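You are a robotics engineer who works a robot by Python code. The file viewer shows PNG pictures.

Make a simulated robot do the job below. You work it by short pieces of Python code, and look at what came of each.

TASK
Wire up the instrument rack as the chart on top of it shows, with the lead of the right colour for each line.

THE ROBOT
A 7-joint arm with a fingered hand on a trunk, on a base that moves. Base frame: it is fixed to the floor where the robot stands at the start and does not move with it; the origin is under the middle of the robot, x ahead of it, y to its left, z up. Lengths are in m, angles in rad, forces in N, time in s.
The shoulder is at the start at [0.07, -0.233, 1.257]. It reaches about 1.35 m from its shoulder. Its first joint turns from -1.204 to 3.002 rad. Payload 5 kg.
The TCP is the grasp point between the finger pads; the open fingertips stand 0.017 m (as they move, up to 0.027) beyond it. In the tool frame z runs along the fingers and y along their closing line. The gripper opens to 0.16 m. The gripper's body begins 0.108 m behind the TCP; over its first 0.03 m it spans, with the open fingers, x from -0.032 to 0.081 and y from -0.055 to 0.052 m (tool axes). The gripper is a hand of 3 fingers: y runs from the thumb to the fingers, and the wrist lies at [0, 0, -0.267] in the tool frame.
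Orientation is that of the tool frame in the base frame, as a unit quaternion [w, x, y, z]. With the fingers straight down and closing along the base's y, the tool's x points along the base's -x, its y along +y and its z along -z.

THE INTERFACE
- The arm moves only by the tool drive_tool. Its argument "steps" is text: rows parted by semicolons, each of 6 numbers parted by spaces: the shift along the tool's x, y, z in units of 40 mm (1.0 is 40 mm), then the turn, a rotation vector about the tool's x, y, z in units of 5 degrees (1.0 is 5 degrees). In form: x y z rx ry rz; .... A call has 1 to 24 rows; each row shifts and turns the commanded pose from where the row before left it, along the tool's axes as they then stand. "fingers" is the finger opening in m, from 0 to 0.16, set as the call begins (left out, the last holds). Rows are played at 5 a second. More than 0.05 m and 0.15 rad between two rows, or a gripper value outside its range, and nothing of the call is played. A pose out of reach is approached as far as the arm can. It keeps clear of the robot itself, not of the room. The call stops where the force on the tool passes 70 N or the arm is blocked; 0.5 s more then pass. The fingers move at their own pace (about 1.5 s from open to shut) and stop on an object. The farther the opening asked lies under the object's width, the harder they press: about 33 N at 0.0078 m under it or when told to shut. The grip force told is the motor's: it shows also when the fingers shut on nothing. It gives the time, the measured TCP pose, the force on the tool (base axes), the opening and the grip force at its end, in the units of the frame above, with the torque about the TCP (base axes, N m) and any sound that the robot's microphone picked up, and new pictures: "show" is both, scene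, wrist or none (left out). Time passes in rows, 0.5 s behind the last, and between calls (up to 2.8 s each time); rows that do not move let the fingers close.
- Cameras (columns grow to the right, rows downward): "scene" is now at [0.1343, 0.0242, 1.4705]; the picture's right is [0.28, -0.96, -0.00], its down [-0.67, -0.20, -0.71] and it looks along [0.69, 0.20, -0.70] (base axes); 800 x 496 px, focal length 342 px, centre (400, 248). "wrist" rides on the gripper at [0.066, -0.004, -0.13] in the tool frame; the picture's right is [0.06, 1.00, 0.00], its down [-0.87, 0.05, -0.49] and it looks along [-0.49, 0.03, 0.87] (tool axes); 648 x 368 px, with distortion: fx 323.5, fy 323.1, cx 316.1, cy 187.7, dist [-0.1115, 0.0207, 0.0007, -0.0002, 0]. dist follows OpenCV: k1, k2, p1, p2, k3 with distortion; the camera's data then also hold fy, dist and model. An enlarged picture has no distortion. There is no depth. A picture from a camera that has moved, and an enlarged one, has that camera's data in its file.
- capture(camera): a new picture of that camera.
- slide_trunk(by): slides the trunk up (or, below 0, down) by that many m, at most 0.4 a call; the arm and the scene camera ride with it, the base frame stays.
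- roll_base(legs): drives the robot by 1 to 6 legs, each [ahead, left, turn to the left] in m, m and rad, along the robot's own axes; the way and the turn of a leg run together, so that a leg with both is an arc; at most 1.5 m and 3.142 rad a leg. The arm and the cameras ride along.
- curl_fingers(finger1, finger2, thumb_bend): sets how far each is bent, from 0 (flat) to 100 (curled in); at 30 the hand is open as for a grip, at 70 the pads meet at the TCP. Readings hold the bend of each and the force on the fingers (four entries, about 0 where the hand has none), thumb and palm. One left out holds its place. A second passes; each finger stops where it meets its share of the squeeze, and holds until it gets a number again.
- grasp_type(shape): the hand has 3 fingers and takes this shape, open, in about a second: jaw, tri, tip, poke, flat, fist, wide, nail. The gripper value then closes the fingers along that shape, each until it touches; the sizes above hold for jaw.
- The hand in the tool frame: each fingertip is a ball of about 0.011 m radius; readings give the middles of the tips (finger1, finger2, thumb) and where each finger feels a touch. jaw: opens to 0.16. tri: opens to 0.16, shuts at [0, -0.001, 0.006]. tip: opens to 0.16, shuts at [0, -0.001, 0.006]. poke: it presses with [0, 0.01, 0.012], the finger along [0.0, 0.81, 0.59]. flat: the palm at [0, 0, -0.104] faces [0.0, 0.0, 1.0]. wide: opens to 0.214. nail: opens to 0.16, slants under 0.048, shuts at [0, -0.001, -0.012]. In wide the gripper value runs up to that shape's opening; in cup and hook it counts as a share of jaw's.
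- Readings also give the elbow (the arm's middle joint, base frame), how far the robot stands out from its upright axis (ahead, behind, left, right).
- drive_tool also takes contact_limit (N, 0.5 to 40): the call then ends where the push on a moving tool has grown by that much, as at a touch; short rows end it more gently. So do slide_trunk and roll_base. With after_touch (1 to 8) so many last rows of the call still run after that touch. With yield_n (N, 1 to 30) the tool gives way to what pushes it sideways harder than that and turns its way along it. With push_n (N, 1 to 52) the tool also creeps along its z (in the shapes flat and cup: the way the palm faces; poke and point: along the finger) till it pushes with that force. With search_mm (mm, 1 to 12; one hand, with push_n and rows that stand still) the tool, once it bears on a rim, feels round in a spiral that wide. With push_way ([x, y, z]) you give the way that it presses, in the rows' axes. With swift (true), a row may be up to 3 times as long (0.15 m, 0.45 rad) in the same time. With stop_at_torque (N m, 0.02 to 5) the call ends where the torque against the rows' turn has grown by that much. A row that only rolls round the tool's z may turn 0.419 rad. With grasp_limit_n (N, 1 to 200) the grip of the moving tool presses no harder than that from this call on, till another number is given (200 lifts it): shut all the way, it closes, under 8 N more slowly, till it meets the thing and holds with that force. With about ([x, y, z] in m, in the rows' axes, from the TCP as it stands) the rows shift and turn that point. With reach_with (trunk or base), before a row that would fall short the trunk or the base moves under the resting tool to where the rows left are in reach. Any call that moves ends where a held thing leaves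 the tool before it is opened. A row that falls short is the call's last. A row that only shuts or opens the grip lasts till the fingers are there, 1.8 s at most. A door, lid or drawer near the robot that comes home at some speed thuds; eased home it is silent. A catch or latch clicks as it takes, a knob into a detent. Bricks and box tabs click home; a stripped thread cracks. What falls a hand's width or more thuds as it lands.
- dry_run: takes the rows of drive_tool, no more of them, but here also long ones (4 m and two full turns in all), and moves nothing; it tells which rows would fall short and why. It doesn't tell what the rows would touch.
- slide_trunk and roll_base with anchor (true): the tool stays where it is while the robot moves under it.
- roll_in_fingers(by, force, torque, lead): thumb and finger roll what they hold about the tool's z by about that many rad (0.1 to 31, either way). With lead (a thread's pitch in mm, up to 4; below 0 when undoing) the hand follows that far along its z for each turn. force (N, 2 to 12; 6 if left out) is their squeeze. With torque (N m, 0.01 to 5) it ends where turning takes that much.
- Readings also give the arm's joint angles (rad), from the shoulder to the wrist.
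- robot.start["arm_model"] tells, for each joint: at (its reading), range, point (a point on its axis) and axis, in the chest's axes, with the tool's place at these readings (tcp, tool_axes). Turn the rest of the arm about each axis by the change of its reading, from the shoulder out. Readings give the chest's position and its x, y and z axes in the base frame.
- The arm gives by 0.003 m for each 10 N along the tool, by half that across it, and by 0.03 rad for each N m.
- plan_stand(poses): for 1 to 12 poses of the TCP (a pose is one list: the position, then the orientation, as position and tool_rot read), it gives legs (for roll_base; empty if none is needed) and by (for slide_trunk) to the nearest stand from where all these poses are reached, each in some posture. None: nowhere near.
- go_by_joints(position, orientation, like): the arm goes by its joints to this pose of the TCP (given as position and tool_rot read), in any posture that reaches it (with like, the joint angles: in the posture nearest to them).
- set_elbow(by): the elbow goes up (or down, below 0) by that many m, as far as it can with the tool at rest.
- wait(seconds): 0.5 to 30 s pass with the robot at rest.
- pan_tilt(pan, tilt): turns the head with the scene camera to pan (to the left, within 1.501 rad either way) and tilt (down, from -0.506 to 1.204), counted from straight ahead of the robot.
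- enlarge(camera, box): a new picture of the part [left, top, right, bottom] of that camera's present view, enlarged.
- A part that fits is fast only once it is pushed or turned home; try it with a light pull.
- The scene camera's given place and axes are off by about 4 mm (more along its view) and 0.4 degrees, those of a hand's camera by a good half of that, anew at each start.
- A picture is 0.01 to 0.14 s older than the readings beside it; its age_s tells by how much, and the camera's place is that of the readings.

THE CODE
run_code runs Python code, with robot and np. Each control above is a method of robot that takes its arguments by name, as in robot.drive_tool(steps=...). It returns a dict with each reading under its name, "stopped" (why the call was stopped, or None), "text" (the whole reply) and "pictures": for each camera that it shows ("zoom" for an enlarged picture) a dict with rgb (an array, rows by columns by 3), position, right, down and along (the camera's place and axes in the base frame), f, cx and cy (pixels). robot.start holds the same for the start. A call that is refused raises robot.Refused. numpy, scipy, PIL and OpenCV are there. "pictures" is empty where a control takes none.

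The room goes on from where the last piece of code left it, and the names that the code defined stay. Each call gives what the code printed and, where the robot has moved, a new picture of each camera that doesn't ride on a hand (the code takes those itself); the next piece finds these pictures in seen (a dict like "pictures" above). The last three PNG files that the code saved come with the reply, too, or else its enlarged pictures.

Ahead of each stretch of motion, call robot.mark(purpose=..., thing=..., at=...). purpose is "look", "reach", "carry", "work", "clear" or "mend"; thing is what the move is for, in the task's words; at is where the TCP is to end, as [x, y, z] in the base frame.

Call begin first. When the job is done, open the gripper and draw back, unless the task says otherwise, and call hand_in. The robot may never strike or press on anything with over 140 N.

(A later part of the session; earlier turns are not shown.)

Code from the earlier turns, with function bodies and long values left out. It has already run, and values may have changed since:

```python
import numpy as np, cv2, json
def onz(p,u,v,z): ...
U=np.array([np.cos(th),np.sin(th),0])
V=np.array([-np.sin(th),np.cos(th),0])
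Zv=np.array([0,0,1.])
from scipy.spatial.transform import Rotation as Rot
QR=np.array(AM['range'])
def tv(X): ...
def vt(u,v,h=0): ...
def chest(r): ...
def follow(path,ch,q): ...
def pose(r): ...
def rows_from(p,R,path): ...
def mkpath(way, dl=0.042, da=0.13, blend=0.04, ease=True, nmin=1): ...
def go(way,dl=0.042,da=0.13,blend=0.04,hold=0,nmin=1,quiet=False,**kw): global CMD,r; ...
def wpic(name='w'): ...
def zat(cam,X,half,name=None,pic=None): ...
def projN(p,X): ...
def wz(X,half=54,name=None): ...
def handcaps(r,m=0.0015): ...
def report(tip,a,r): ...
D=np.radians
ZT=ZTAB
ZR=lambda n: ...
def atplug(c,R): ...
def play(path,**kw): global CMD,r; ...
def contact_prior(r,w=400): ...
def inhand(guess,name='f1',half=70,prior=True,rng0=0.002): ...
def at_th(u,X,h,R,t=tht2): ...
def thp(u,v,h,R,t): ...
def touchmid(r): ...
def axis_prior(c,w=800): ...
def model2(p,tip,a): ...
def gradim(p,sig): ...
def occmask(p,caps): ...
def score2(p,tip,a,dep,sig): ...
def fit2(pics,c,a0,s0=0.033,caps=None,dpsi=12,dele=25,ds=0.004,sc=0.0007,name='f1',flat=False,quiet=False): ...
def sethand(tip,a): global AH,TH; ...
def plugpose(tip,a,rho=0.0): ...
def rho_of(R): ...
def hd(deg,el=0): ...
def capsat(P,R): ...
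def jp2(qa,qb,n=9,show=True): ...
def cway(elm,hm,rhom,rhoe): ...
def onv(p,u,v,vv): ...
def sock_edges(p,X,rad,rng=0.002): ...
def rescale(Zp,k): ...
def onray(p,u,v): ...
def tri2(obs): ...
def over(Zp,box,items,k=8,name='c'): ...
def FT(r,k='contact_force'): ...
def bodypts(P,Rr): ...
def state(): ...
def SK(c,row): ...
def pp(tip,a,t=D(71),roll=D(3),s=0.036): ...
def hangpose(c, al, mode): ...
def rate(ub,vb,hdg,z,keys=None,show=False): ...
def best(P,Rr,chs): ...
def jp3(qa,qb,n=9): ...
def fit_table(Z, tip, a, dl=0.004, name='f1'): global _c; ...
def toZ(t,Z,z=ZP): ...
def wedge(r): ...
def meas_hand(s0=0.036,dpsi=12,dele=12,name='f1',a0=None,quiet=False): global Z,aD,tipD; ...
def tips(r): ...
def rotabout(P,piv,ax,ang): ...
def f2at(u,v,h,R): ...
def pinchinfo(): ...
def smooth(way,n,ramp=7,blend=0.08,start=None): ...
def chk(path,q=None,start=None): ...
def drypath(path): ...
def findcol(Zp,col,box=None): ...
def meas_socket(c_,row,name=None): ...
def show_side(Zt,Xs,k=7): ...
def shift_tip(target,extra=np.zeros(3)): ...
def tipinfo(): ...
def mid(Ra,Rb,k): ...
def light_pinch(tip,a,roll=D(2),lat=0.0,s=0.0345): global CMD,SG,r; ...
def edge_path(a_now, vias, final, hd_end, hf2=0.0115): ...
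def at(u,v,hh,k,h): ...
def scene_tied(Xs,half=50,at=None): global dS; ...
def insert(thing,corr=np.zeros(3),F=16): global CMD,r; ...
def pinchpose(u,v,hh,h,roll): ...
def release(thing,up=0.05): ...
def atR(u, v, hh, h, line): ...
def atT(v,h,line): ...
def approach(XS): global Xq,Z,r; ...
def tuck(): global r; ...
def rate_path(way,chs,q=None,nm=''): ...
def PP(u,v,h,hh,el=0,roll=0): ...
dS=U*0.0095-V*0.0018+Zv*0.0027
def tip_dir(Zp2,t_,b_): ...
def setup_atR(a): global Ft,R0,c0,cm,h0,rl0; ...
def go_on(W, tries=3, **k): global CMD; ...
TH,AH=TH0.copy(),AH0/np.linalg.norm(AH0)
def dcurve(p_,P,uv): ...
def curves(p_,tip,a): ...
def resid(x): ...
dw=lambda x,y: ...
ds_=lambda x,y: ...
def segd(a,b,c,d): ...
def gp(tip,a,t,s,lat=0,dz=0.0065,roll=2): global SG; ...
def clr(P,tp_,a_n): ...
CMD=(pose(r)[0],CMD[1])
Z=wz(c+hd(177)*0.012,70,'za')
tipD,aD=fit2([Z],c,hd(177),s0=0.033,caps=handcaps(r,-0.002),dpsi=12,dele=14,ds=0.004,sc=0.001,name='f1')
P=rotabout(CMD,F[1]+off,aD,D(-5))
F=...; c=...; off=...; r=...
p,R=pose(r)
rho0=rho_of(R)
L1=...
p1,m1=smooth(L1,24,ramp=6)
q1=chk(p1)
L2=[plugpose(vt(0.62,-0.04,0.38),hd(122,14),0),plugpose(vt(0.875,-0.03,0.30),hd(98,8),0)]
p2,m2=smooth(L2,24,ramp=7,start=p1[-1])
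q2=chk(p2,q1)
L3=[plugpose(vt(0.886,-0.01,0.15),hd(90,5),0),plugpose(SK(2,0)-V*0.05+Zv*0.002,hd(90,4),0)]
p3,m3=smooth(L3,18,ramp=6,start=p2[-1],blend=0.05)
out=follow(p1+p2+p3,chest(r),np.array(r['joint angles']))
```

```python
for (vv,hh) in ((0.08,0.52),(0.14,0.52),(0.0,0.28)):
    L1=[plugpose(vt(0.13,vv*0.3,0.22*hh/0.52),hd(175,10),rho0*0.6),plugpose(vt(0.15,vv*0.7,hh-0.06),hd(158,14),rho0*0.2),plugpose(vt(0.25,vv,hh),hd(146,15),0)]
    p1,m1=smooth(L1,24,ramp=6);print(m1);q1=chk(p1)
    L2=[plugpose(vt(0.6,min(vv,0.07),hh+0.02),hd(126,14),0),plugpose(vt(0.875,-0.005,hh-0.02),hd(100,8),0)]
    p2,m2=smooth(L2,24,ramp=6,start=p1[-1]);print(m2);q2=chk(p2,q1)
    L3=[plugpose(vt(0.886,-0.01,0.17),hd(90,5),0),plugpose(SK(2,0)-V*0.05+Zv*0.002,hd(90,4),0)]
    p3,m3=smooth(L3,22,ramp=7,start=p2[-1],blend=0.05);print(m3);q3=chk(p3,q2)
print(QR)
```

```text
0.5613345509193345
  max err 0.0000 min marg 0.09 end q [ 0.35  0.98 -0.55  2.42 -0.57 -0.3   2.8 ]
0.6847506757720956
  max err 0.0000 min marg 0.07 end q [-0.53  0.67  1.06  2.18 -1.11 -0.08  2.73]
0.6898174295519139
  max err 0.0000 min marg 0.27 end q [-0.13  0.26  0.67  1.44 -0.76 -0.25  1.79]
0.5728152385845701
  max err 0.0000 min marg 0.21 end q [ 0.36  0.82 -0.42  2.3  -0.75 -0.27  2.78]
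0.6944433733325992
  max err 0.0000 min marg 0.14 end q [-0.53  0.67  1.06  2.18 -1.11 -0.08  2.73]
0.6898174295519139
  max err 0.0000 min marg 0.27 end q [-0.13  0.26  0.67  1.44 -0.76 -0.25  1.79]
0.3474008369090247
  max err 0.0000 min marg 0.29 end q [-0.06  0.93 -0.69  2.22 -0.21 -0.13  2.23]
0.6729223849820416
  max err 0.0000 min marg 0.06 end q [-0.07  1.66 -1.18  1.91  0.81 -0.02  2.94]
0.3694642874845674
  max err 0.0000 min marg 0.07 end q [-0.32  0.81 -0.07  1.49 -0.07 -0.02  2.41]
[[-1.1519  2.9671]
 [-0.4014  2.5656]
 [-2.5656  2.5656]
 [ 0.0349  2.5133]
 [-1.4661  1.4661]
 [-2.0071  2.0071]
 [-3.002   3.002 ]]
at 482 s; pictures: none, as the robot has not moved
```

```python
vv,hh=0.14,0.53
L1=[plugpose(vt(0.13,vv*0.25,0.22),hd(175,10),rho0*0.6),plugpose(vt(0.15,vv*0.65,hh-0.06),hd(158,14),rho0*0.2),plugpose(vt(0.25,vv,hh),hd(146,15),0)]
p1,m1=smooth(L1,24,ramp=6);q1=chk(p1)
L2=[plugpose(vt(0.6,0.07,hh+0.02),hd(126,14),0),plugpose(vt(0.875,-0.005,hh-0.02),hd(100,8),0)]
p2,m2=smooth(L2,24,ramp=7,start=p1[-1]);q2=chk(p2,q1)
L3=[plugpose(vt(0.886,-0.01,0.17),hd(90,5),0),plugpose(SK(2,0)-V*0.05+Zv*0.002,hd(90,4),0)]
p3,m3=smooth(L3,22,ramp=7,start=p2[-1],blend=0.05);q3=chk(p3,q2)
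if drypath(p1+p2+p3):
    robot.mark(purpose='carry',thing='green plug to LOCK-IN X OUT',at=[float(x) for x in p3[-1][0]])
    play(p1);pinchinfo();Za_=zat('scene',vt(0.25,0.1,0.15),200,'za')
    if not r['stopped'] and r['finger forces'][1]>8:
        p2,m2=smooth(L2,24,ramp=7,start=CMD);play(p2);print(r['finger forces']);Zs=zat('scene',vt(0.85,-0.05,0.15),130,'zs')
```

```text
max err 0.0000 min marg 0.20 end q [ 0.38  0.83 -0.43  2.31 -0.75 -0.27  2.8 ]
  max err 0.0000 min marg 0.13 end q [-0.54  0.69  1.07  2.19 -1.12 -0.07  2.76]
  max err 0.0000 min marg 0.25 end q [-0.13  0.26  0.67  1.44 -0.76 -0.25  1.79]
  dry: every row is in reach
{'time': 491.1, 'stopped': None, 'position': [0.698, -0.0722, 1.2624], 'tool_rot': [-0.532, 0.386, 0.707, 0.26], 'contact_force': [0.2, 0.5, -0.2], 'wrist_torque': [0.03, 0.0, 0.0], 'width': 0.0148, 'finger_force': 15.4, 'fingertips': [[0.0154, 0.0173, 0.006], [-0.0153, 0.0179, 0.0078], [-0.0004, -0.0073, 0.0005]], 'finger forces': [0.0, 15.7, 0.0, 0.0, 15.4, 0.1], 'joint angles': [0.768, 1.105, -1.042, 2.325, -0.316, -0.234, 2.843], 'robot x, y, heading': [0.3857, -0.6676, 1.177], 'trunk travel left (down, up)': [-0.929, 0.011]}
EXTRA {'touch': [None, [-0.0121, 0.0114, 0.0056], [-0.0043, 0.0015, 0.0029]], "joints allow a turn about the tool's z of": [0.175, -5.76]}
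bend [66.0, 66.0, 70.0] f2 [0.2833 0.1317 0.5052] th [0.2714 0.1102 0.5227] forces [0.0, 15.7, 0.0, 0.0, 15.4, 0.1] [ 0.   0.5 -0.2]
  touches [None, array([0.2806, 0.1259, 0.5092]), array([0.2754, 0.1179, 0.5179])]
  wedge 2  touch dist 0.0129 tip dist 0.0302
{'time': 498.8, 'stopped': None, 'position': [1.2067, -0.4282, 1.2454], 'tool_rot': [-0.356, 0.66, 0.52, 0.409], 'contact_force': [0.6, 0.5, -1.1], 'wrist_torque': [0.04, -0.01, 0.06], 'width': 0.0146, 'finger_force': 15.5, 'fingertips': [[0.0154, 0.0173, 0.006], [-0.0153, 0.0179, 0.0078], [0.0002, -0.005, 0.0016]], 'finger forces': [0.1, 15.9, 0.1, 0.0, 15.4, 0.1], 'joint angles': [1.072, 2.065, -1.707, 2.211, 0.169, 0.045, 3.009], 'robot x, y, heading': [0.3857, -0.6676, 1.177], 'trunk travel left (down, up)': [-0.929, 0.011]}
EXTRA {'touch': [None, [-0.0112, 0.0124, 0.006], [-0.0049, 0.0012, 0.0028]], "joints allow a turn about the tool's z of": [0.0, -6.109]}
[0.1, 15.9, 0.1, 0.0, 15.4, 0.1]
at 499 s; pictures: scene, za.png, zs.png
```

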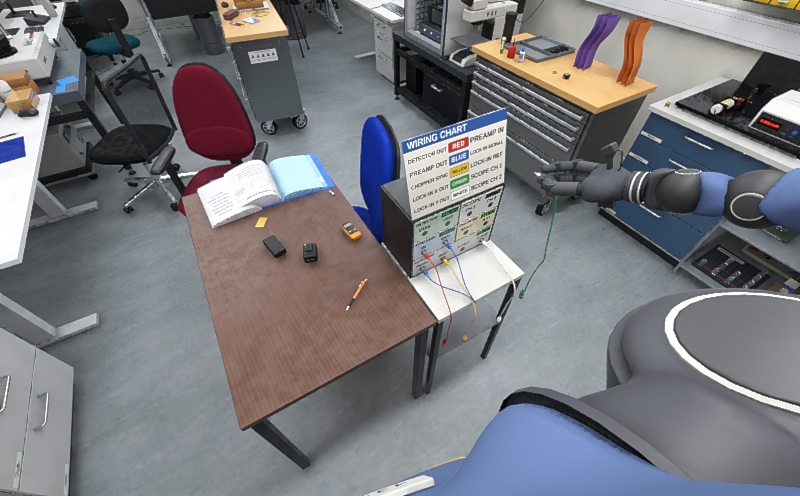

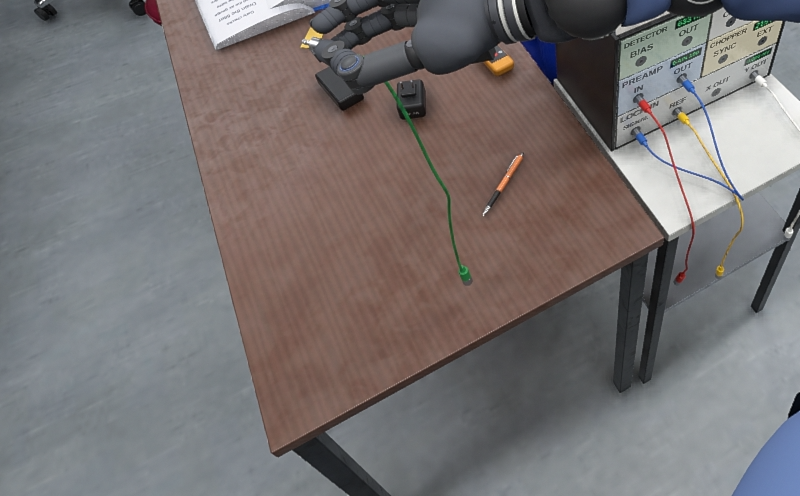

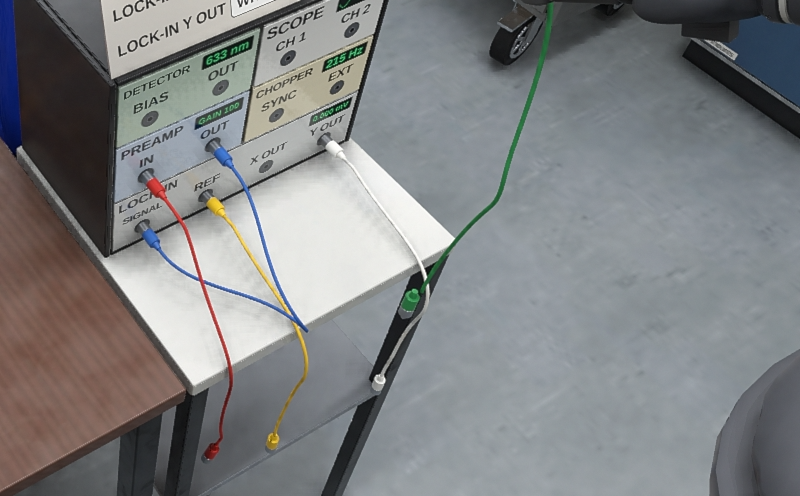

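```python
Zt=dict(Zs,position=Zs['position']+dS)
for h_ in (0.05,0.08,0.11):print(tv(onz(Zt,409,301,ZT+h_)))
Zs=zat('scene',vt(0.85,-0.05,0.15),130,'zs');Zt=dict(Zs,position=Zs['position']+dS);x,y,_=findcol(dict(Zt,rgb=np.where(np.arange(496)[:,None,None]>200,Zt['rgb'],0).astype(np.uint8)),'g');print(x,y,tv(onz(Zt,x,y,ZT+0.08)))
p3,m3=smooth(L3,22,ramp=7,start=CMD,blend=0.05);chk(p3);drypath(p3)
```

```text
[ 0.8908 -0.0632  0.05  ]
[ 0.8711 -0.0747  0.08  ]
[ 0.8513 -0.0863  0.11  ]
425.5 318.5 [ 0.8708 -0.0999  0.08  ]
  max err 0.0000 min marg 0.00 end q [-0.11  1.11 -0.71  1.48  0.34 -0.07  2.77]
  dry: every row is in reach
at 505 s; pictures: scene, zs.png
```

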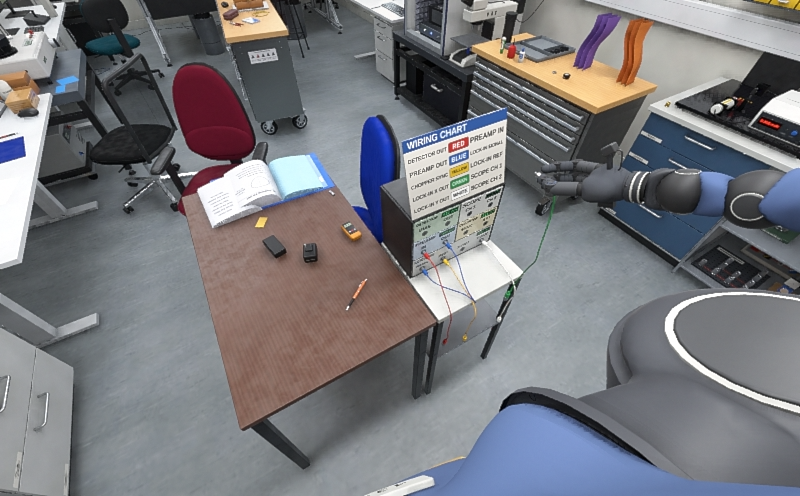

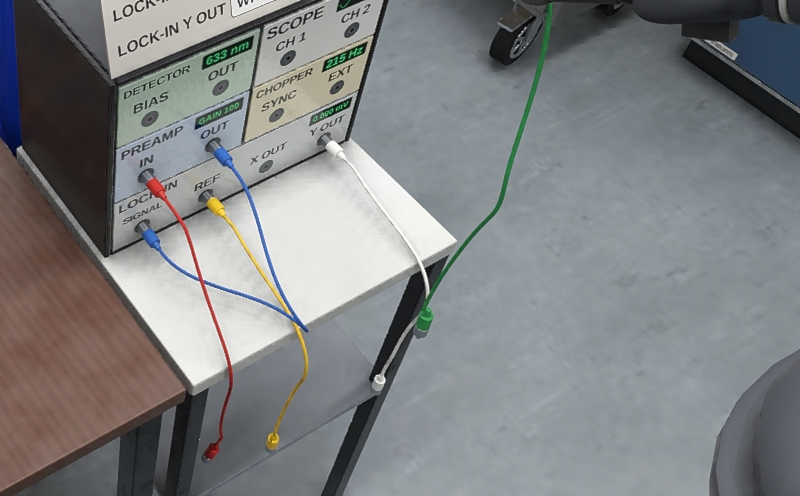

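```python
play(p3+[p3[-1]]);tipinfo()
w=wpic('w');XS=meas_socket(2,0)
meas_hand(s0=0.030,dpsi=6,dele=10)
```

```text
{'time': 513.5, 'stopped': None, 'position': [1.2612, -0.3007, 0.7711], 'tool_rot': [-0.302, 0.719, 0.469, 0.415], 'contact_force': [0.0, -0.1, -1.4], 'wrist_torque': [0.0, -0.01, 0.0], 'width': 0.0147, 'finger_force': 16.4, 'fingertips': [[0.0154, 0.0173, 0.006], [-0.0157, 0.0188, 0.0077], [0.0002, -0.005, 0.0016]], 'finger forces': [0.1, 16.1, 0.0, 0.0, 16.0, 0.0], 'joint angles': [0.37, 1.206, -1.463, 1.442, 0.614, -0.147, 3.009], 'robot x, y, heading': [0.3857, -0.6676, 1.177], 'trunk travel left (down, up)': [-0.929, 0.011]}
EXTRA {'touch': [None, [-0.0105, 0.0132, 0.0062], [-0.004, 0.0016, 0.003]], "joints allow a turn about the tool's z of": [0.0, -6.283]}
tip [0.8893 0.1308 0.0253] F [ 0.  -0.1 -1.4] ff [0.1, 16.1, 0.0, 0.0, 16.0, 0.0]  None 1.177
socket (2, 0) [0.8855 0.181  0.0307] rad 0.01037 n 48 vs grid mm [-0.5 -0.  -3.1]
fit: tv [0.8908 0.1301 0.0255] head 87.7 el 5.3 s 28.2 off -1.4 -0.3 n 30 res 0.99 sd deg [0.2 0.5]
f1 s 14.6 right 11.4 up 17.5 | f2 s 30.5 right 11.9 up -9.4 | th s 26.9 right -11.2 up 8.3 | 
in hand mm [ 8.5983  6.8029 28.2384] [0.5542 0.009  0.8323] angle to z 33.7
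half wedge 5 nail s 1.6
at 515 s; pictures: scene, w.png, za.png, f1.png
```

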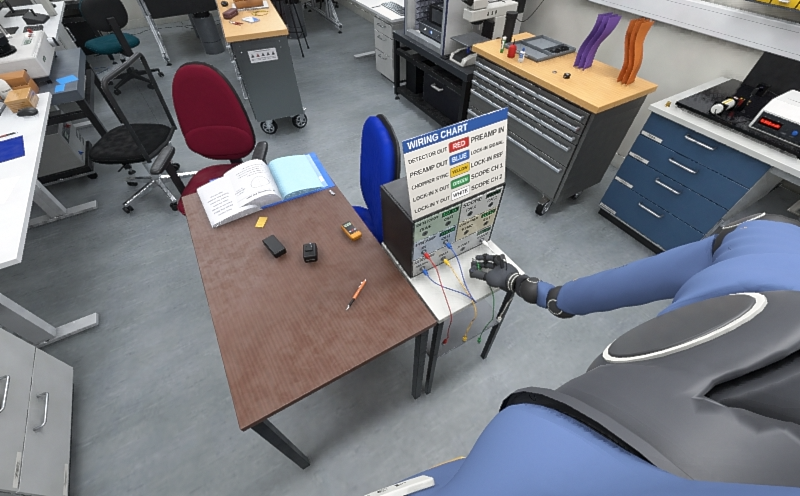

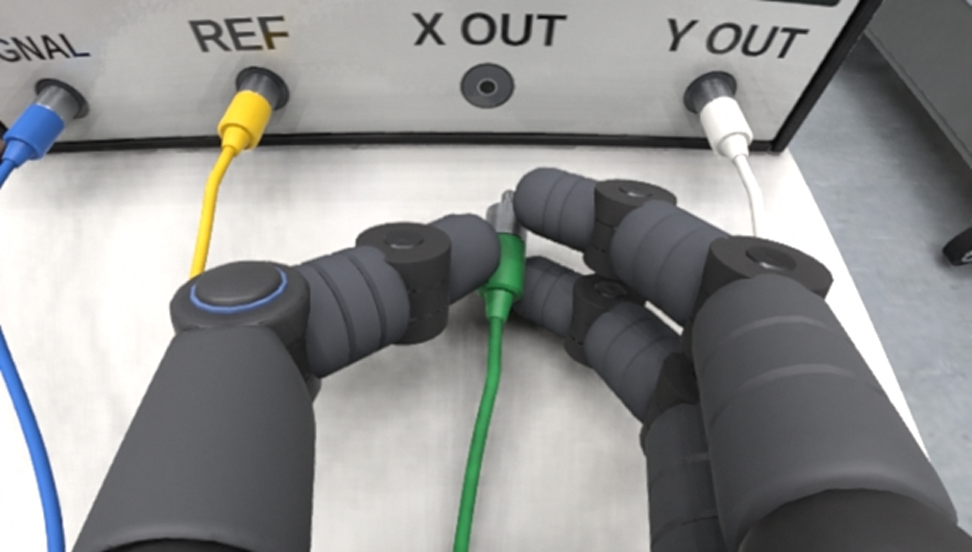

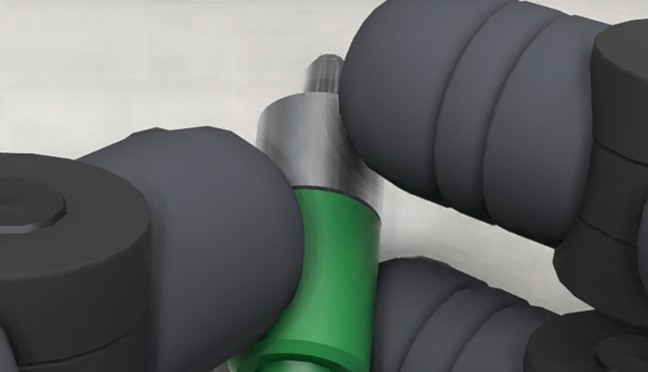

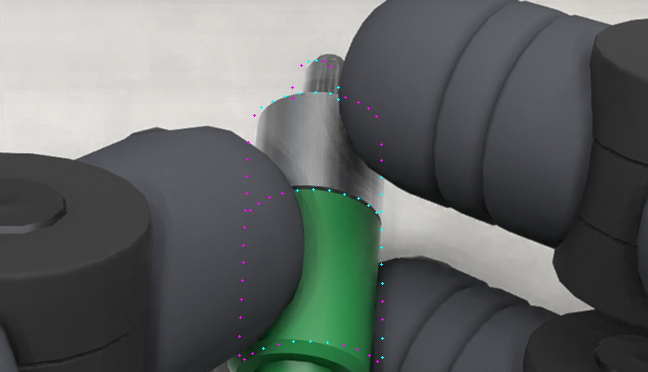

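```python
p,R=pose(r);print('off',(CMD[0]-p)*1e3,np.degrees(Rot.from_matrix(CMD[1]@R.T).as_rotvec()))
Zt=scene_tied(XS,60,at=XS-V*0.03);Z=wz(p+R@TH-V*0.018,70,'za')
caps=handcaps(r,-0.002);c=touchmid(r)
tipD,aD=fit2([Z,Zt],c+Zv*0.001,R@AH,s0=0.029,caps=caps,dpsi=10,dele=12,ds=0.004,sc=0.0015,name=None);report(tipD,aD,r)
over(Z,(0,0,648,372),[(model2(Z,tipD,aD)[0],(0,255,255))],k=1,name='d')
cc=projN(Zt,tipD)[0].astype(int);over(Zt,(cc[0]-30,cc[1]-30,cc[0]+70,cc[1]+70),[(model2(Zt,tipD,aD)[0],(255,0,255))],k=8)
```

```text
off [-2.8884  1.3288 10.5431] [-0.2379 -0.1039  0.2379]
scene tie [-0.   0.  -3.5] 0.01072 47
fit: tv [0.8924 0.1309 0.0251] head 83.4 el 6.6 s 29.1 off -1.5 -2.0 n 72 res 0.49 sd deg [0.2 0.3]
f1 s 14.3 right 11.1 up 18.2 | f2 s 30.6 right 12.5 up -8.3 | th s 28.4 right -10.6 up 9.5 |
at 515 s; pictures: za.png, d.png, c.png
```

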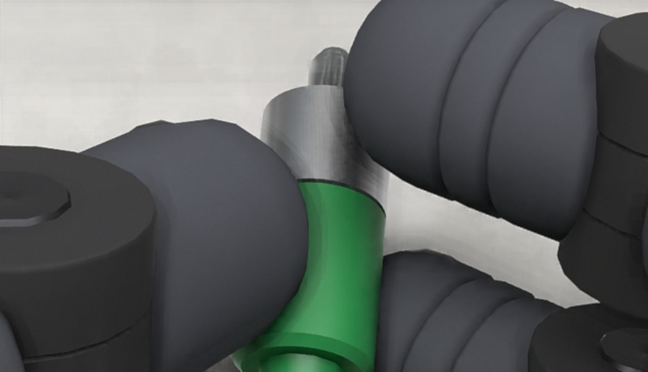

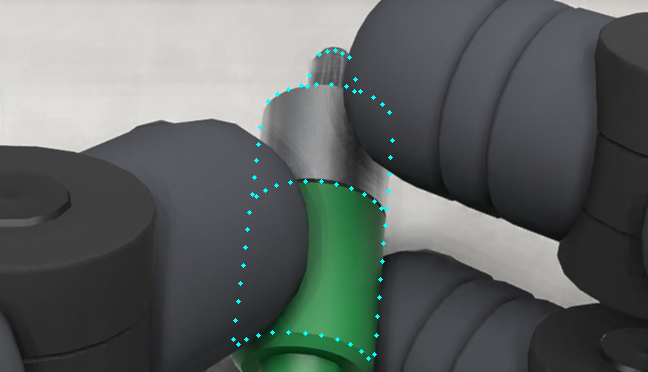

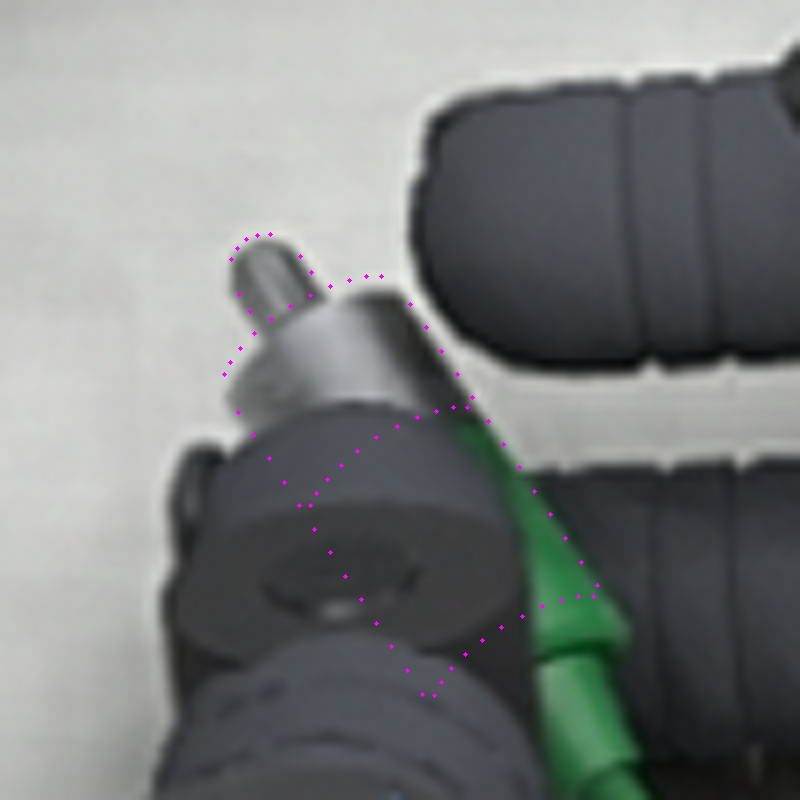

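```python
sethand(tipD,aD);p,R=pose(r);off=CMD[0]-p
P1=plugpose(XS-V*0.012,hd(90,6),rho_of(R)*0.5);P1=(P1[0]+off,P1[1]);print(np.degrees(rho_of(R)))
F=np.array(r['fingertips']);l_=P1[1]@(F[1]-F[2]);l_/=np.linalg.norm(l_);Pend=rotabout((P1[0]+V*0.02,P1[1]),P1[0]+V*0.02+P1[1]@(TH-AH*0.029),l_,D(9))
print('min h body',bodypts(Pend[0]-off,Pend[1])[:,2].min(),'fingers',min(min(tv(a_)[2],tv(b_)[2])-c_ for a_,b_,c_ in capsat(Pend[0]-off,Pend[1])))
if drypath([P1,Pend]):
    go([(P1[0]-V*0.014,P1[1]),P1],dl=0.013,da=0.06,blend=0.008,hold=2,quiet=True);tipinfo();print(r['joint angles'])
    Zw=wz(XS-V*0.018,70,'za');p,R=pose(r)
    Xq,rad,n,res=sock_edges(Zw,XS,0.0104,0.003);print('socket now',tv(Xq),rad,n)
    Zt=scene_tied(Xq,60,at=XS-V*0.02)
    tipD,aD=fit2([Zw,Zt],p+R@(TH-AH*0.029),R@AH,s0=0.029,caps=handcaps(r,-0.002),dpsi=6,dele=8,ds=0.003,sc=0.002,name=None)
    print('socket-tip mm',((tv(Xq)-tv(tipD))*1e3).round(1))
    over(Zw,(0,0,648,372),[(model2(Zw,tipD,aD)[0],(0,255,255))],k=1,name='d')
    cc=projN(Zt,tipD)[0].astype(int);over(Zt,(cc[0]-40,cc[1]-35,cc[0]+60,cc[1]+65),[(model2(Zt,tipD,aD)[0],(255,0,255))],k=8)
```

```text
in hand mm [ 8.6902  8.3837 29.1564] [0.5736 0.0817 0.815 ] angle to z 35.4
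9.774420234929545
min h body 0.04455002544107567 fingers 0.00902031892670395
  dry: every row is in reach
tip [0.8851 0.1668 0.0318] F [ 0.1 -0.3 -0.1] ff [0.0, 16.1, 0.0, 0.0, 16.0, 0.1]  None 1.177
[0.431, 1.194, -1.457, 1.403, 0.522, -0.08, 2.916]
socket now [0.8854 0.181  0.0345] 0.010242021289910625 25
scene tie [-0.3  0.1  4. ] 0.0108 47
fit: tv [0.8853 0.1679 0.0327] head 89.9 el 2.0 s 30.1 off 0.1 2.9 n 65 res 0.48 sd deg [0.3 0.4]
socket-tip mm [ 0.1 13.1  1.8]
at 517 s; pictures: scene, zs.png, d.png, c.png
```

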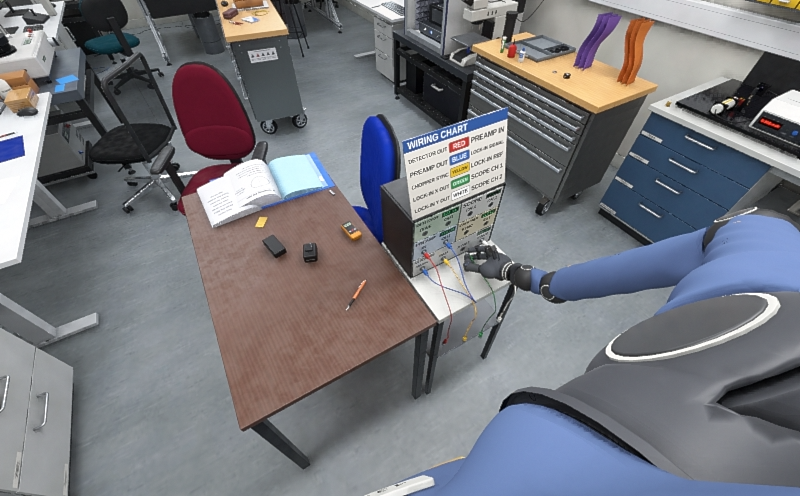

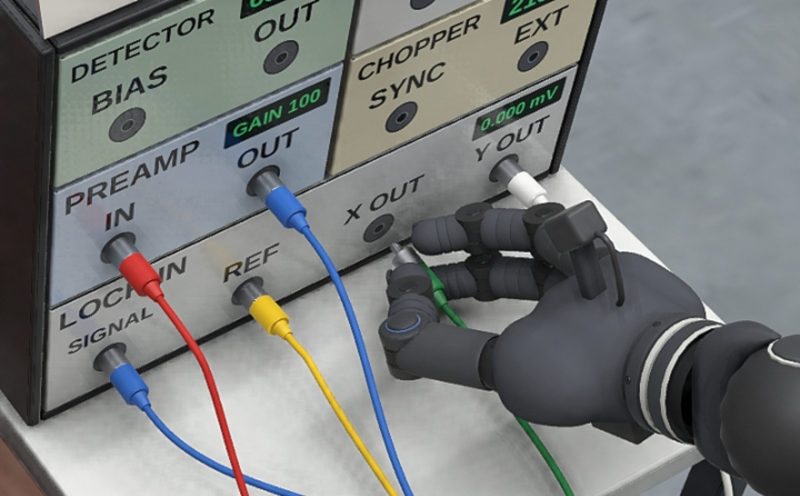

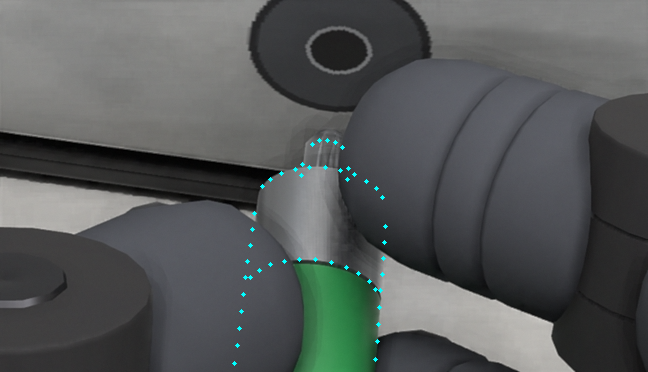

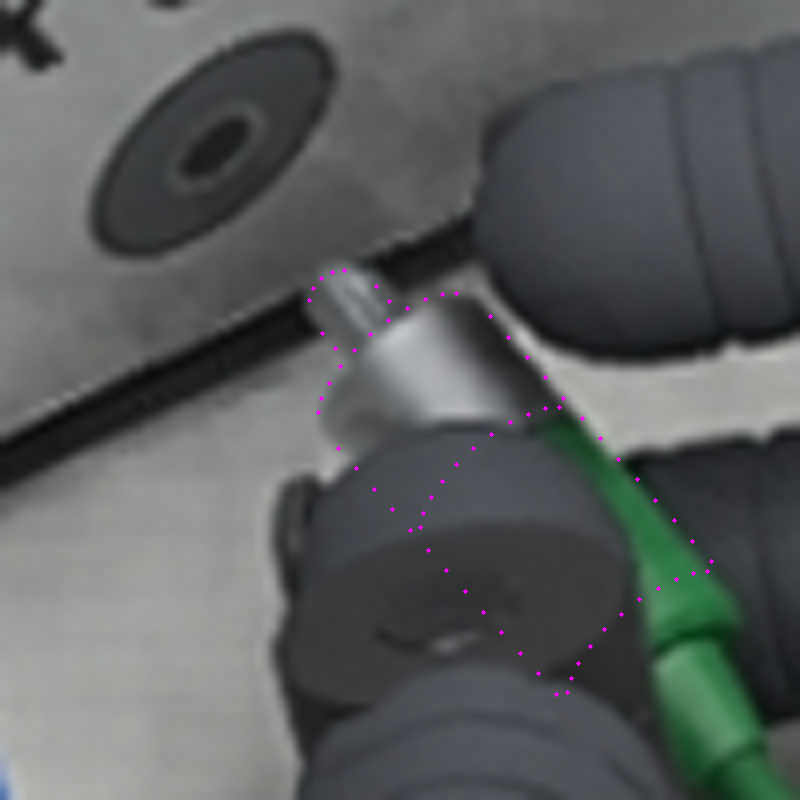

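```python
o_=np.array([cc[0]-40,cc[1]-35])
Xb,res=tri2([(Zw,324,149),(Zt,*(o_+np.array([339,291])/8))]);Xh,res2=tri2([(Zw,338.5,50),(Zt,*(o_+np.array([214,147])/8))])
print(tv(Xb),res,tv(Xh),res2,'hole-ball',((tv(Xh)-tv(Xb))*1e3).round(1))
a_=hd(90,5);sethand(Xb+a_*0.0025,a_)
d=tv(Xh)-tv(Xb);corr=U*d[0]+Zv*d[2]
assert np.linalg.norm(corr)<0.003
tuck()
p,R=pose(r);gap=d[1]-0.0025;P0=CMD[0]+corr;R0=CMD[1]
robot.mark(purpose='work',thing='green plug into LOCK-IN X OUT',at=[float(x) for x in P0+V*(gap+0.009)])
go([(P0+V*max(0.002,gap-0.008),R0),(P0+V*(gap+0.0045),R0)],dl=0.004,blend=0,contact_limit=5,quiet=True);tipinfo();print(r.get('touch'))
Zt=scene_tied(SK(3,1),60,at=Xh); show_side(Zt,Xh,k=9)
```

```text
[0.8848 0.1658 0.0343] [np.float64(0.10500529157918703), np.float64(0.10500529157933604)] [0.8854 0.1809 0.0342] [np.float64(0.046439903996137975), np.float64(0.04643990399589949)] hole-ball [ 0.6 15.1 -0. ]
in hand mm [11.8305  8.2284 29.1812] [0.5581 0.0804 0.8259] angle to z 34.3
[[0.0149, 0.0046, 0.0015], [-0.0157, 0.0188, 0.0077], [0.0002, -0.005, 0.0016]] [0.0, 15.7, 0.0, 0.0, 18.3, 0.0]
tip [0.8842 0.1841 0.0336] F [ 1.1 -3.5  0.1] ff [0.1, 16.4, 0.0, 0.0, 19.4, 0.0]  None 1.177
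[None, [-0.0103, 0.0119, 0.0063], [-0.0027, 0.0017, 0.0032]]
scene tie [ 0.1 -0.  -1.3] 0.01057 44
at 520 s; pictures: scene, zs.png, c.png
```

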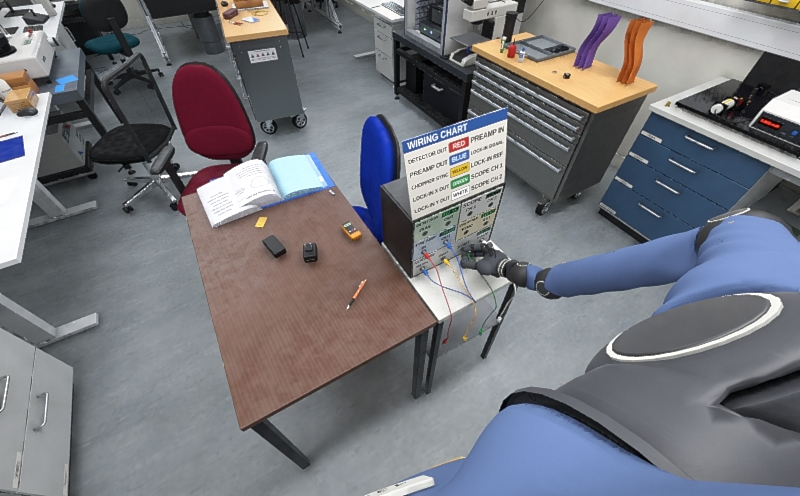

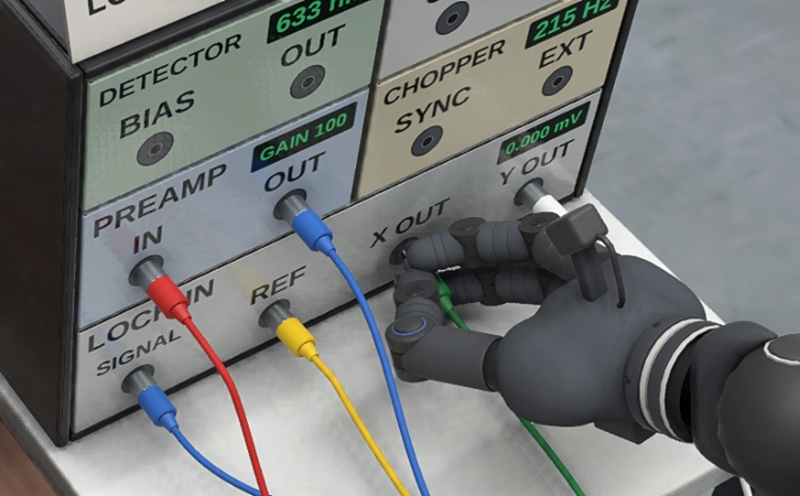

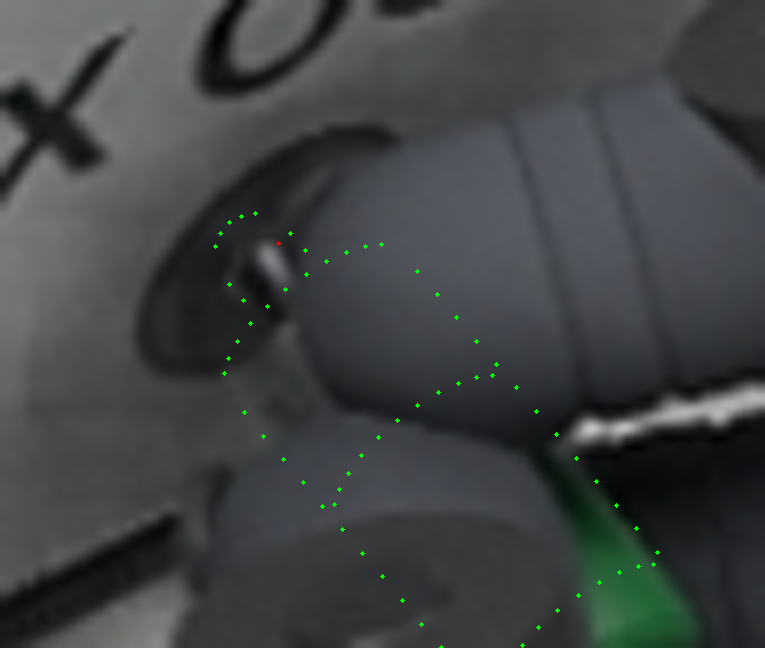

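```python
p,R=pose(r);F=tips(r);l_=F[1]-F[2];l_/=np.linalg.norm(l_);off=CMD[0]-p
P=rotabout(CMD,touchmid(r)+off,l_,D(7));P=(P[0]+V*0.002,P[1])
go([P],dl=0.002,da=0.04,quiet=True);print(FT(r),r['finger forces'],r.get('heard'),r['stopped'],tv(touchmid(r)))
def home(F=16):
    global r,CMD
    snap=r.get('heard')=='snap'
    r=robot.drive_tool(steps=ZR(7),push_n=F,push_way=[float(x) for x in CMD[1].T@V]);CMD=(pose(r)[0],CMD[1]);tipinfo()
    snap|=r.get('heard')=='snap'
    if not snap:print('no snap');return False
    r=robot.drive_tool(steps=ZR(5),push_n=3,push_way=[float(x) for x in CMD[1].T@(-V)]);CMD=(pose(r)[0],CMD[1]);tipinfo();return True
ok=home()
Zt=scene_tied(SK(3,1),60,at=Xh); show_side(Zt,Xh,k=9)
```

```text
[-2.  -7.3 -1.4] [0.1, 16.1, 0.0, 0.0, 19.7, 0.1] None None [0.8854 0.1544 0.0296]
tip [0.8861 0.1854 0.0355] F [ -2.3 -15.8  -1.1] ff [0.0, 17.3, 0.1, 0.1, 22.9, 0.0]  None 1.177
no snap
scene tie [ 0.5 -0.2 -0.2] 0.01067 47
at 523 s; pictures: scene, zs.png, c.png
```

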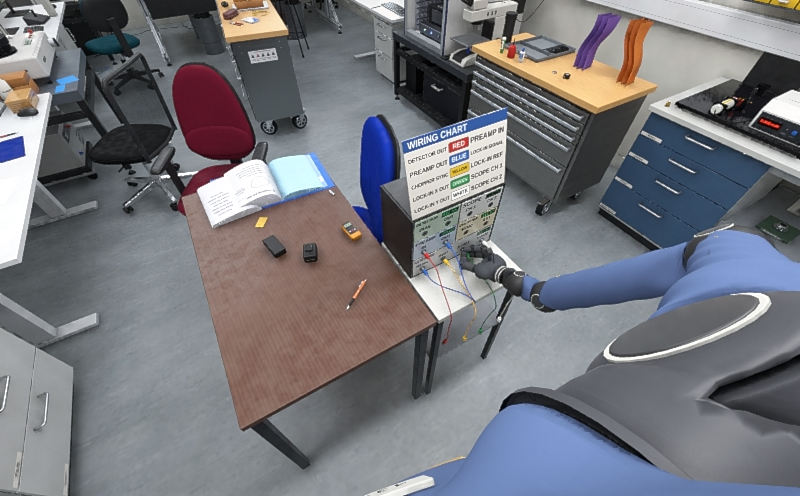

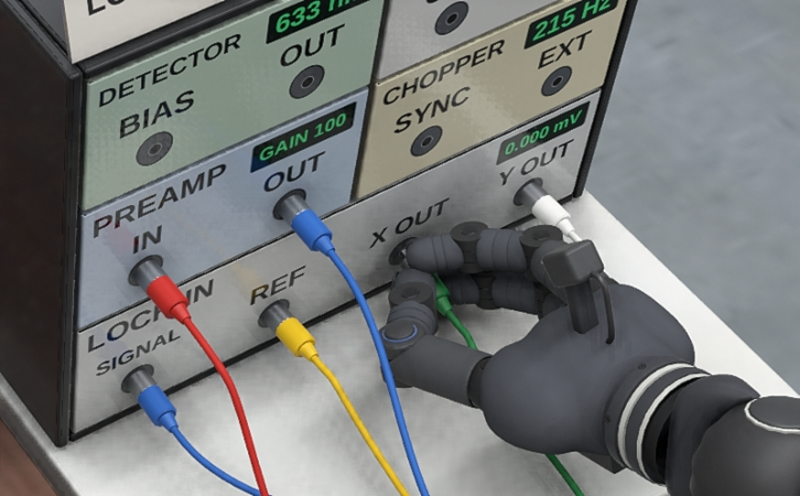

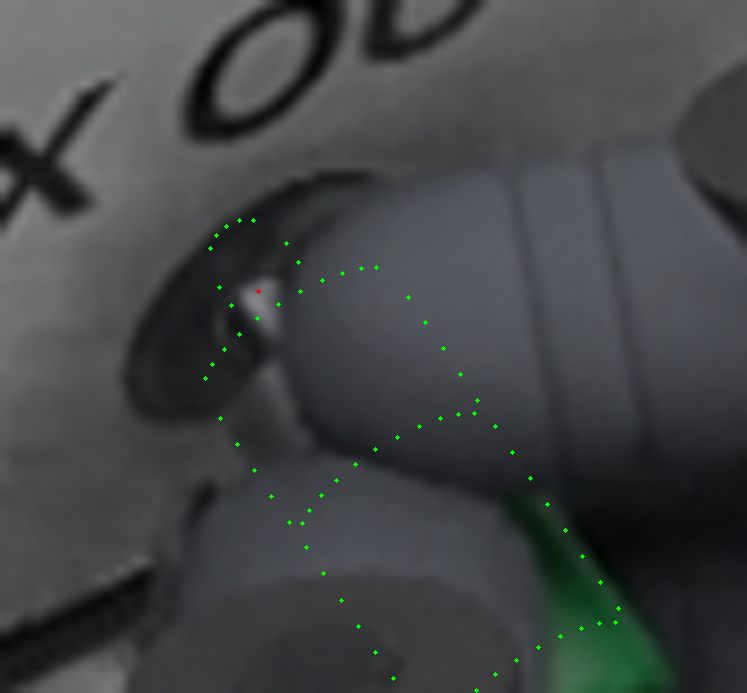

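```python
c=touchmid(r);print(tv(c),tv(Xh),r['touch'])
d=tv(Xh)-tv(c);F=tips(r);cm_=(F[1]+F[2])/2;print('ball mid',tv(cm_))
r=robot.drive_tool(steps=ZR(3),push_n=5,push_way=[float(x) for x in CMD[1].T@V]);CMD=(pose(r)[0],CMD[1]);print(FT(r),tv(touchmid(r)))
c=touchmid(r);P=rotabout(CMD,c,Zv,D(-2.5));P=(P[0]+Zv*(tv(Xh)[2]-tv(c)[2]-0.0007)+U*(tv(Xh)[0]-tv(c)[0]),P[1])
path=mkpath([CMD,P],0.0012,0.02)
r=robot.drive_tool(steps='; '.join(rows_from(*CMD,path+[path[-1]])),push_n=5,push_way=[float(x) for x in CMD[1].T@V]);CMD=(pose(r)[0],P[1]);print(FT(r),tv(touchmid(r)),r['stopped'],r.get('heard'))
Zt=scene_tied(SK(3,1),60,at=Xh); show_side(Zt,Xh,k=9)
```

```text
[0.8855 0.1551 0.0286] [0.8854 0.1809 0.0342] [None, [-0.0115, 0.0128, 0.0064], [-0.0019, 0.0013, 0.0021]]
ball mid [0.8851 0.1543 0.0277]
[-1.2 -6.3 -1.2] [0.8863 0.1548 0.0279]
[ 0.2 -5.8 -3.1] [0.8839 0.1542 0.034 ] None None
scene tie [-0.6  0.2  0.4] 0.01072 43
at 526 s; pictures: scene, zs.png, c.png
```

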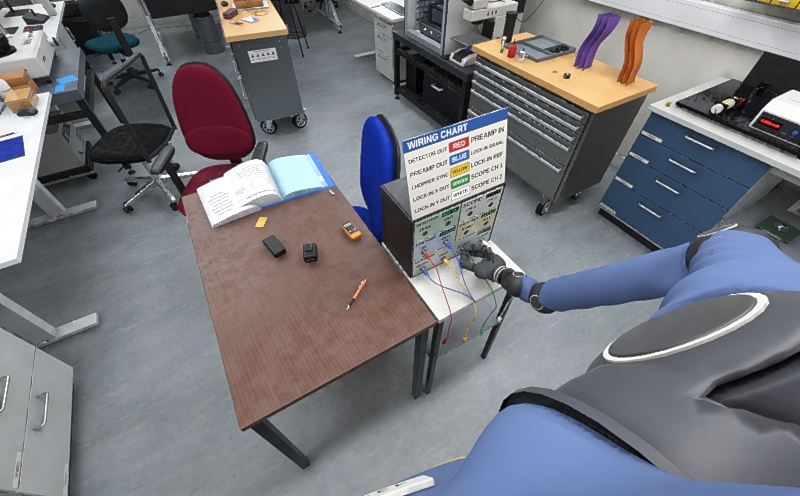

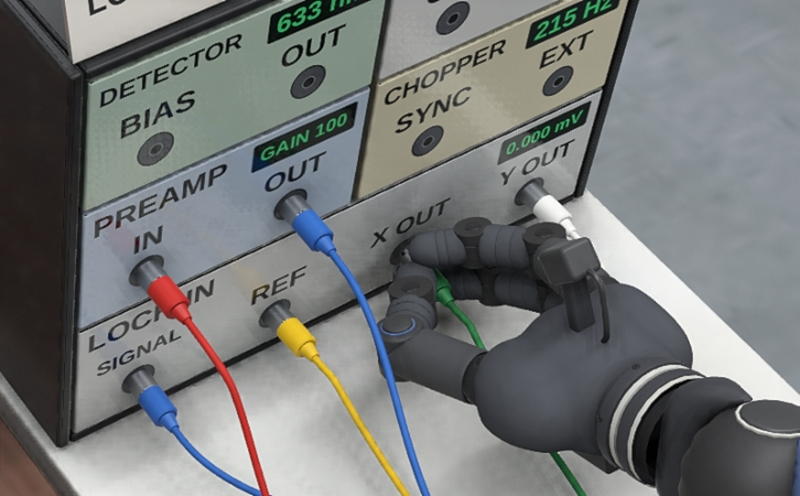

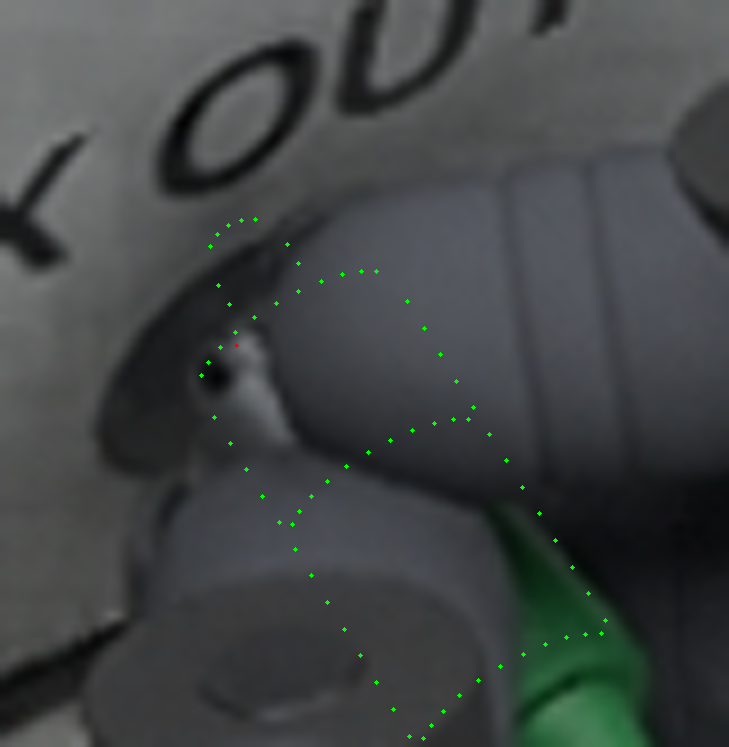

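```python
st=rows_from(*CMD,[(CMD[0]-Zv*0.0005+U*0.0006,CMD[1])])
r=robot.drive_tool(steps='; '.join(st)+'; '+ZR(7),push_n=16,push_way=[float(x) for x in CMD[1].T@V]);CMD=(pose(r)[0],CMD[1]);print(FT(r),tv(touchmid(r)),r['finger forces'],r.get('heard'),r['stopped'])
if r.get('heard')=='snap':
    r=robot.drive_tool(steps=ZR(5),push_n=3,push_way=[float(x) for x in CMD[1].T@(-V)]);CMD=(pose(r)[0],CMD[1]);print(FT(r),tv(touchmid(r)),r['finger forces'],r.get('heard'))
Zt=scene_tied(SK(3,1),60,at=Xh); show_side(Zt,Xh,k=9)
```

```text
[ -1.  -14.2  -0.2] [0.8845 0.1614 0.0331] [0.1, 18.4, 0.0, 0.0, 20.7, 0.0] snap None
[-0.3  7.  -3.3] [0.8855 0.1588 0.036 ] [0.1, 13.8, 0.0, 0.1, 15.1, 0.1] None
scene tie [ 0.2 -0.1 -0.1] 0.01079 46
at 529 s; pictures: scene, zs.png, c.png
```

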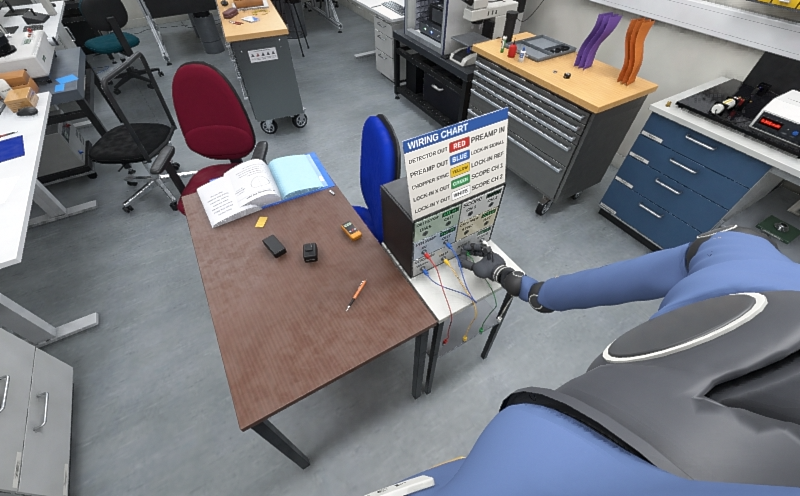

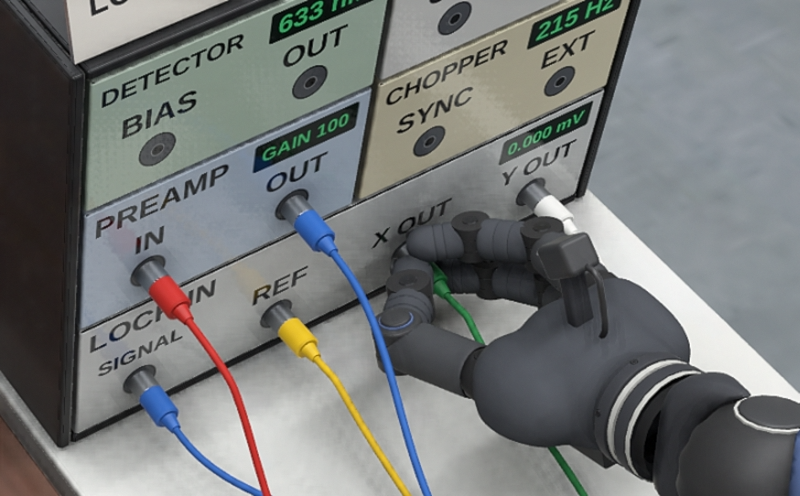

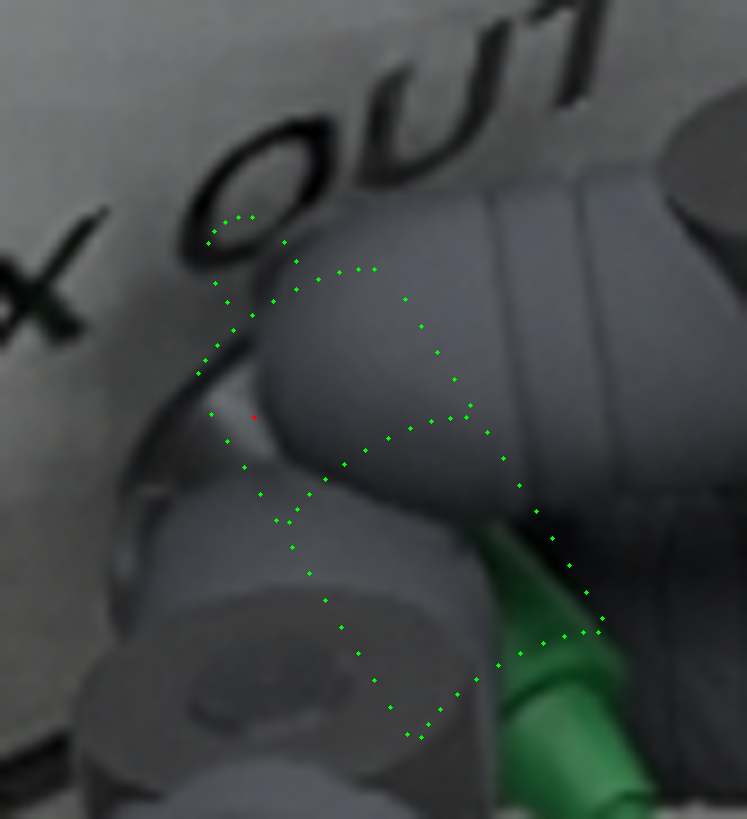

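```python
Zh=zat('scene',vt(0.84,-0.03,-0.15)-dS,60,'za');Zh=dict(Zh,position=Zh['position']+dS)
Zh2=zat('scene',vt(0.84,-0.03,-0.25)-dS,45,'zb');Zh2=dict(Zh2,position=Zh2['position']+dS)
print(tv(Zh['position']),dS@np.column_stack([U,V,Zv]))
```

```text
[ 0.2576 -0.4284  1.0087] [ 0.0088 -0.0018  0.0036]
at 529 s; pictures: za.png, zb.png
```

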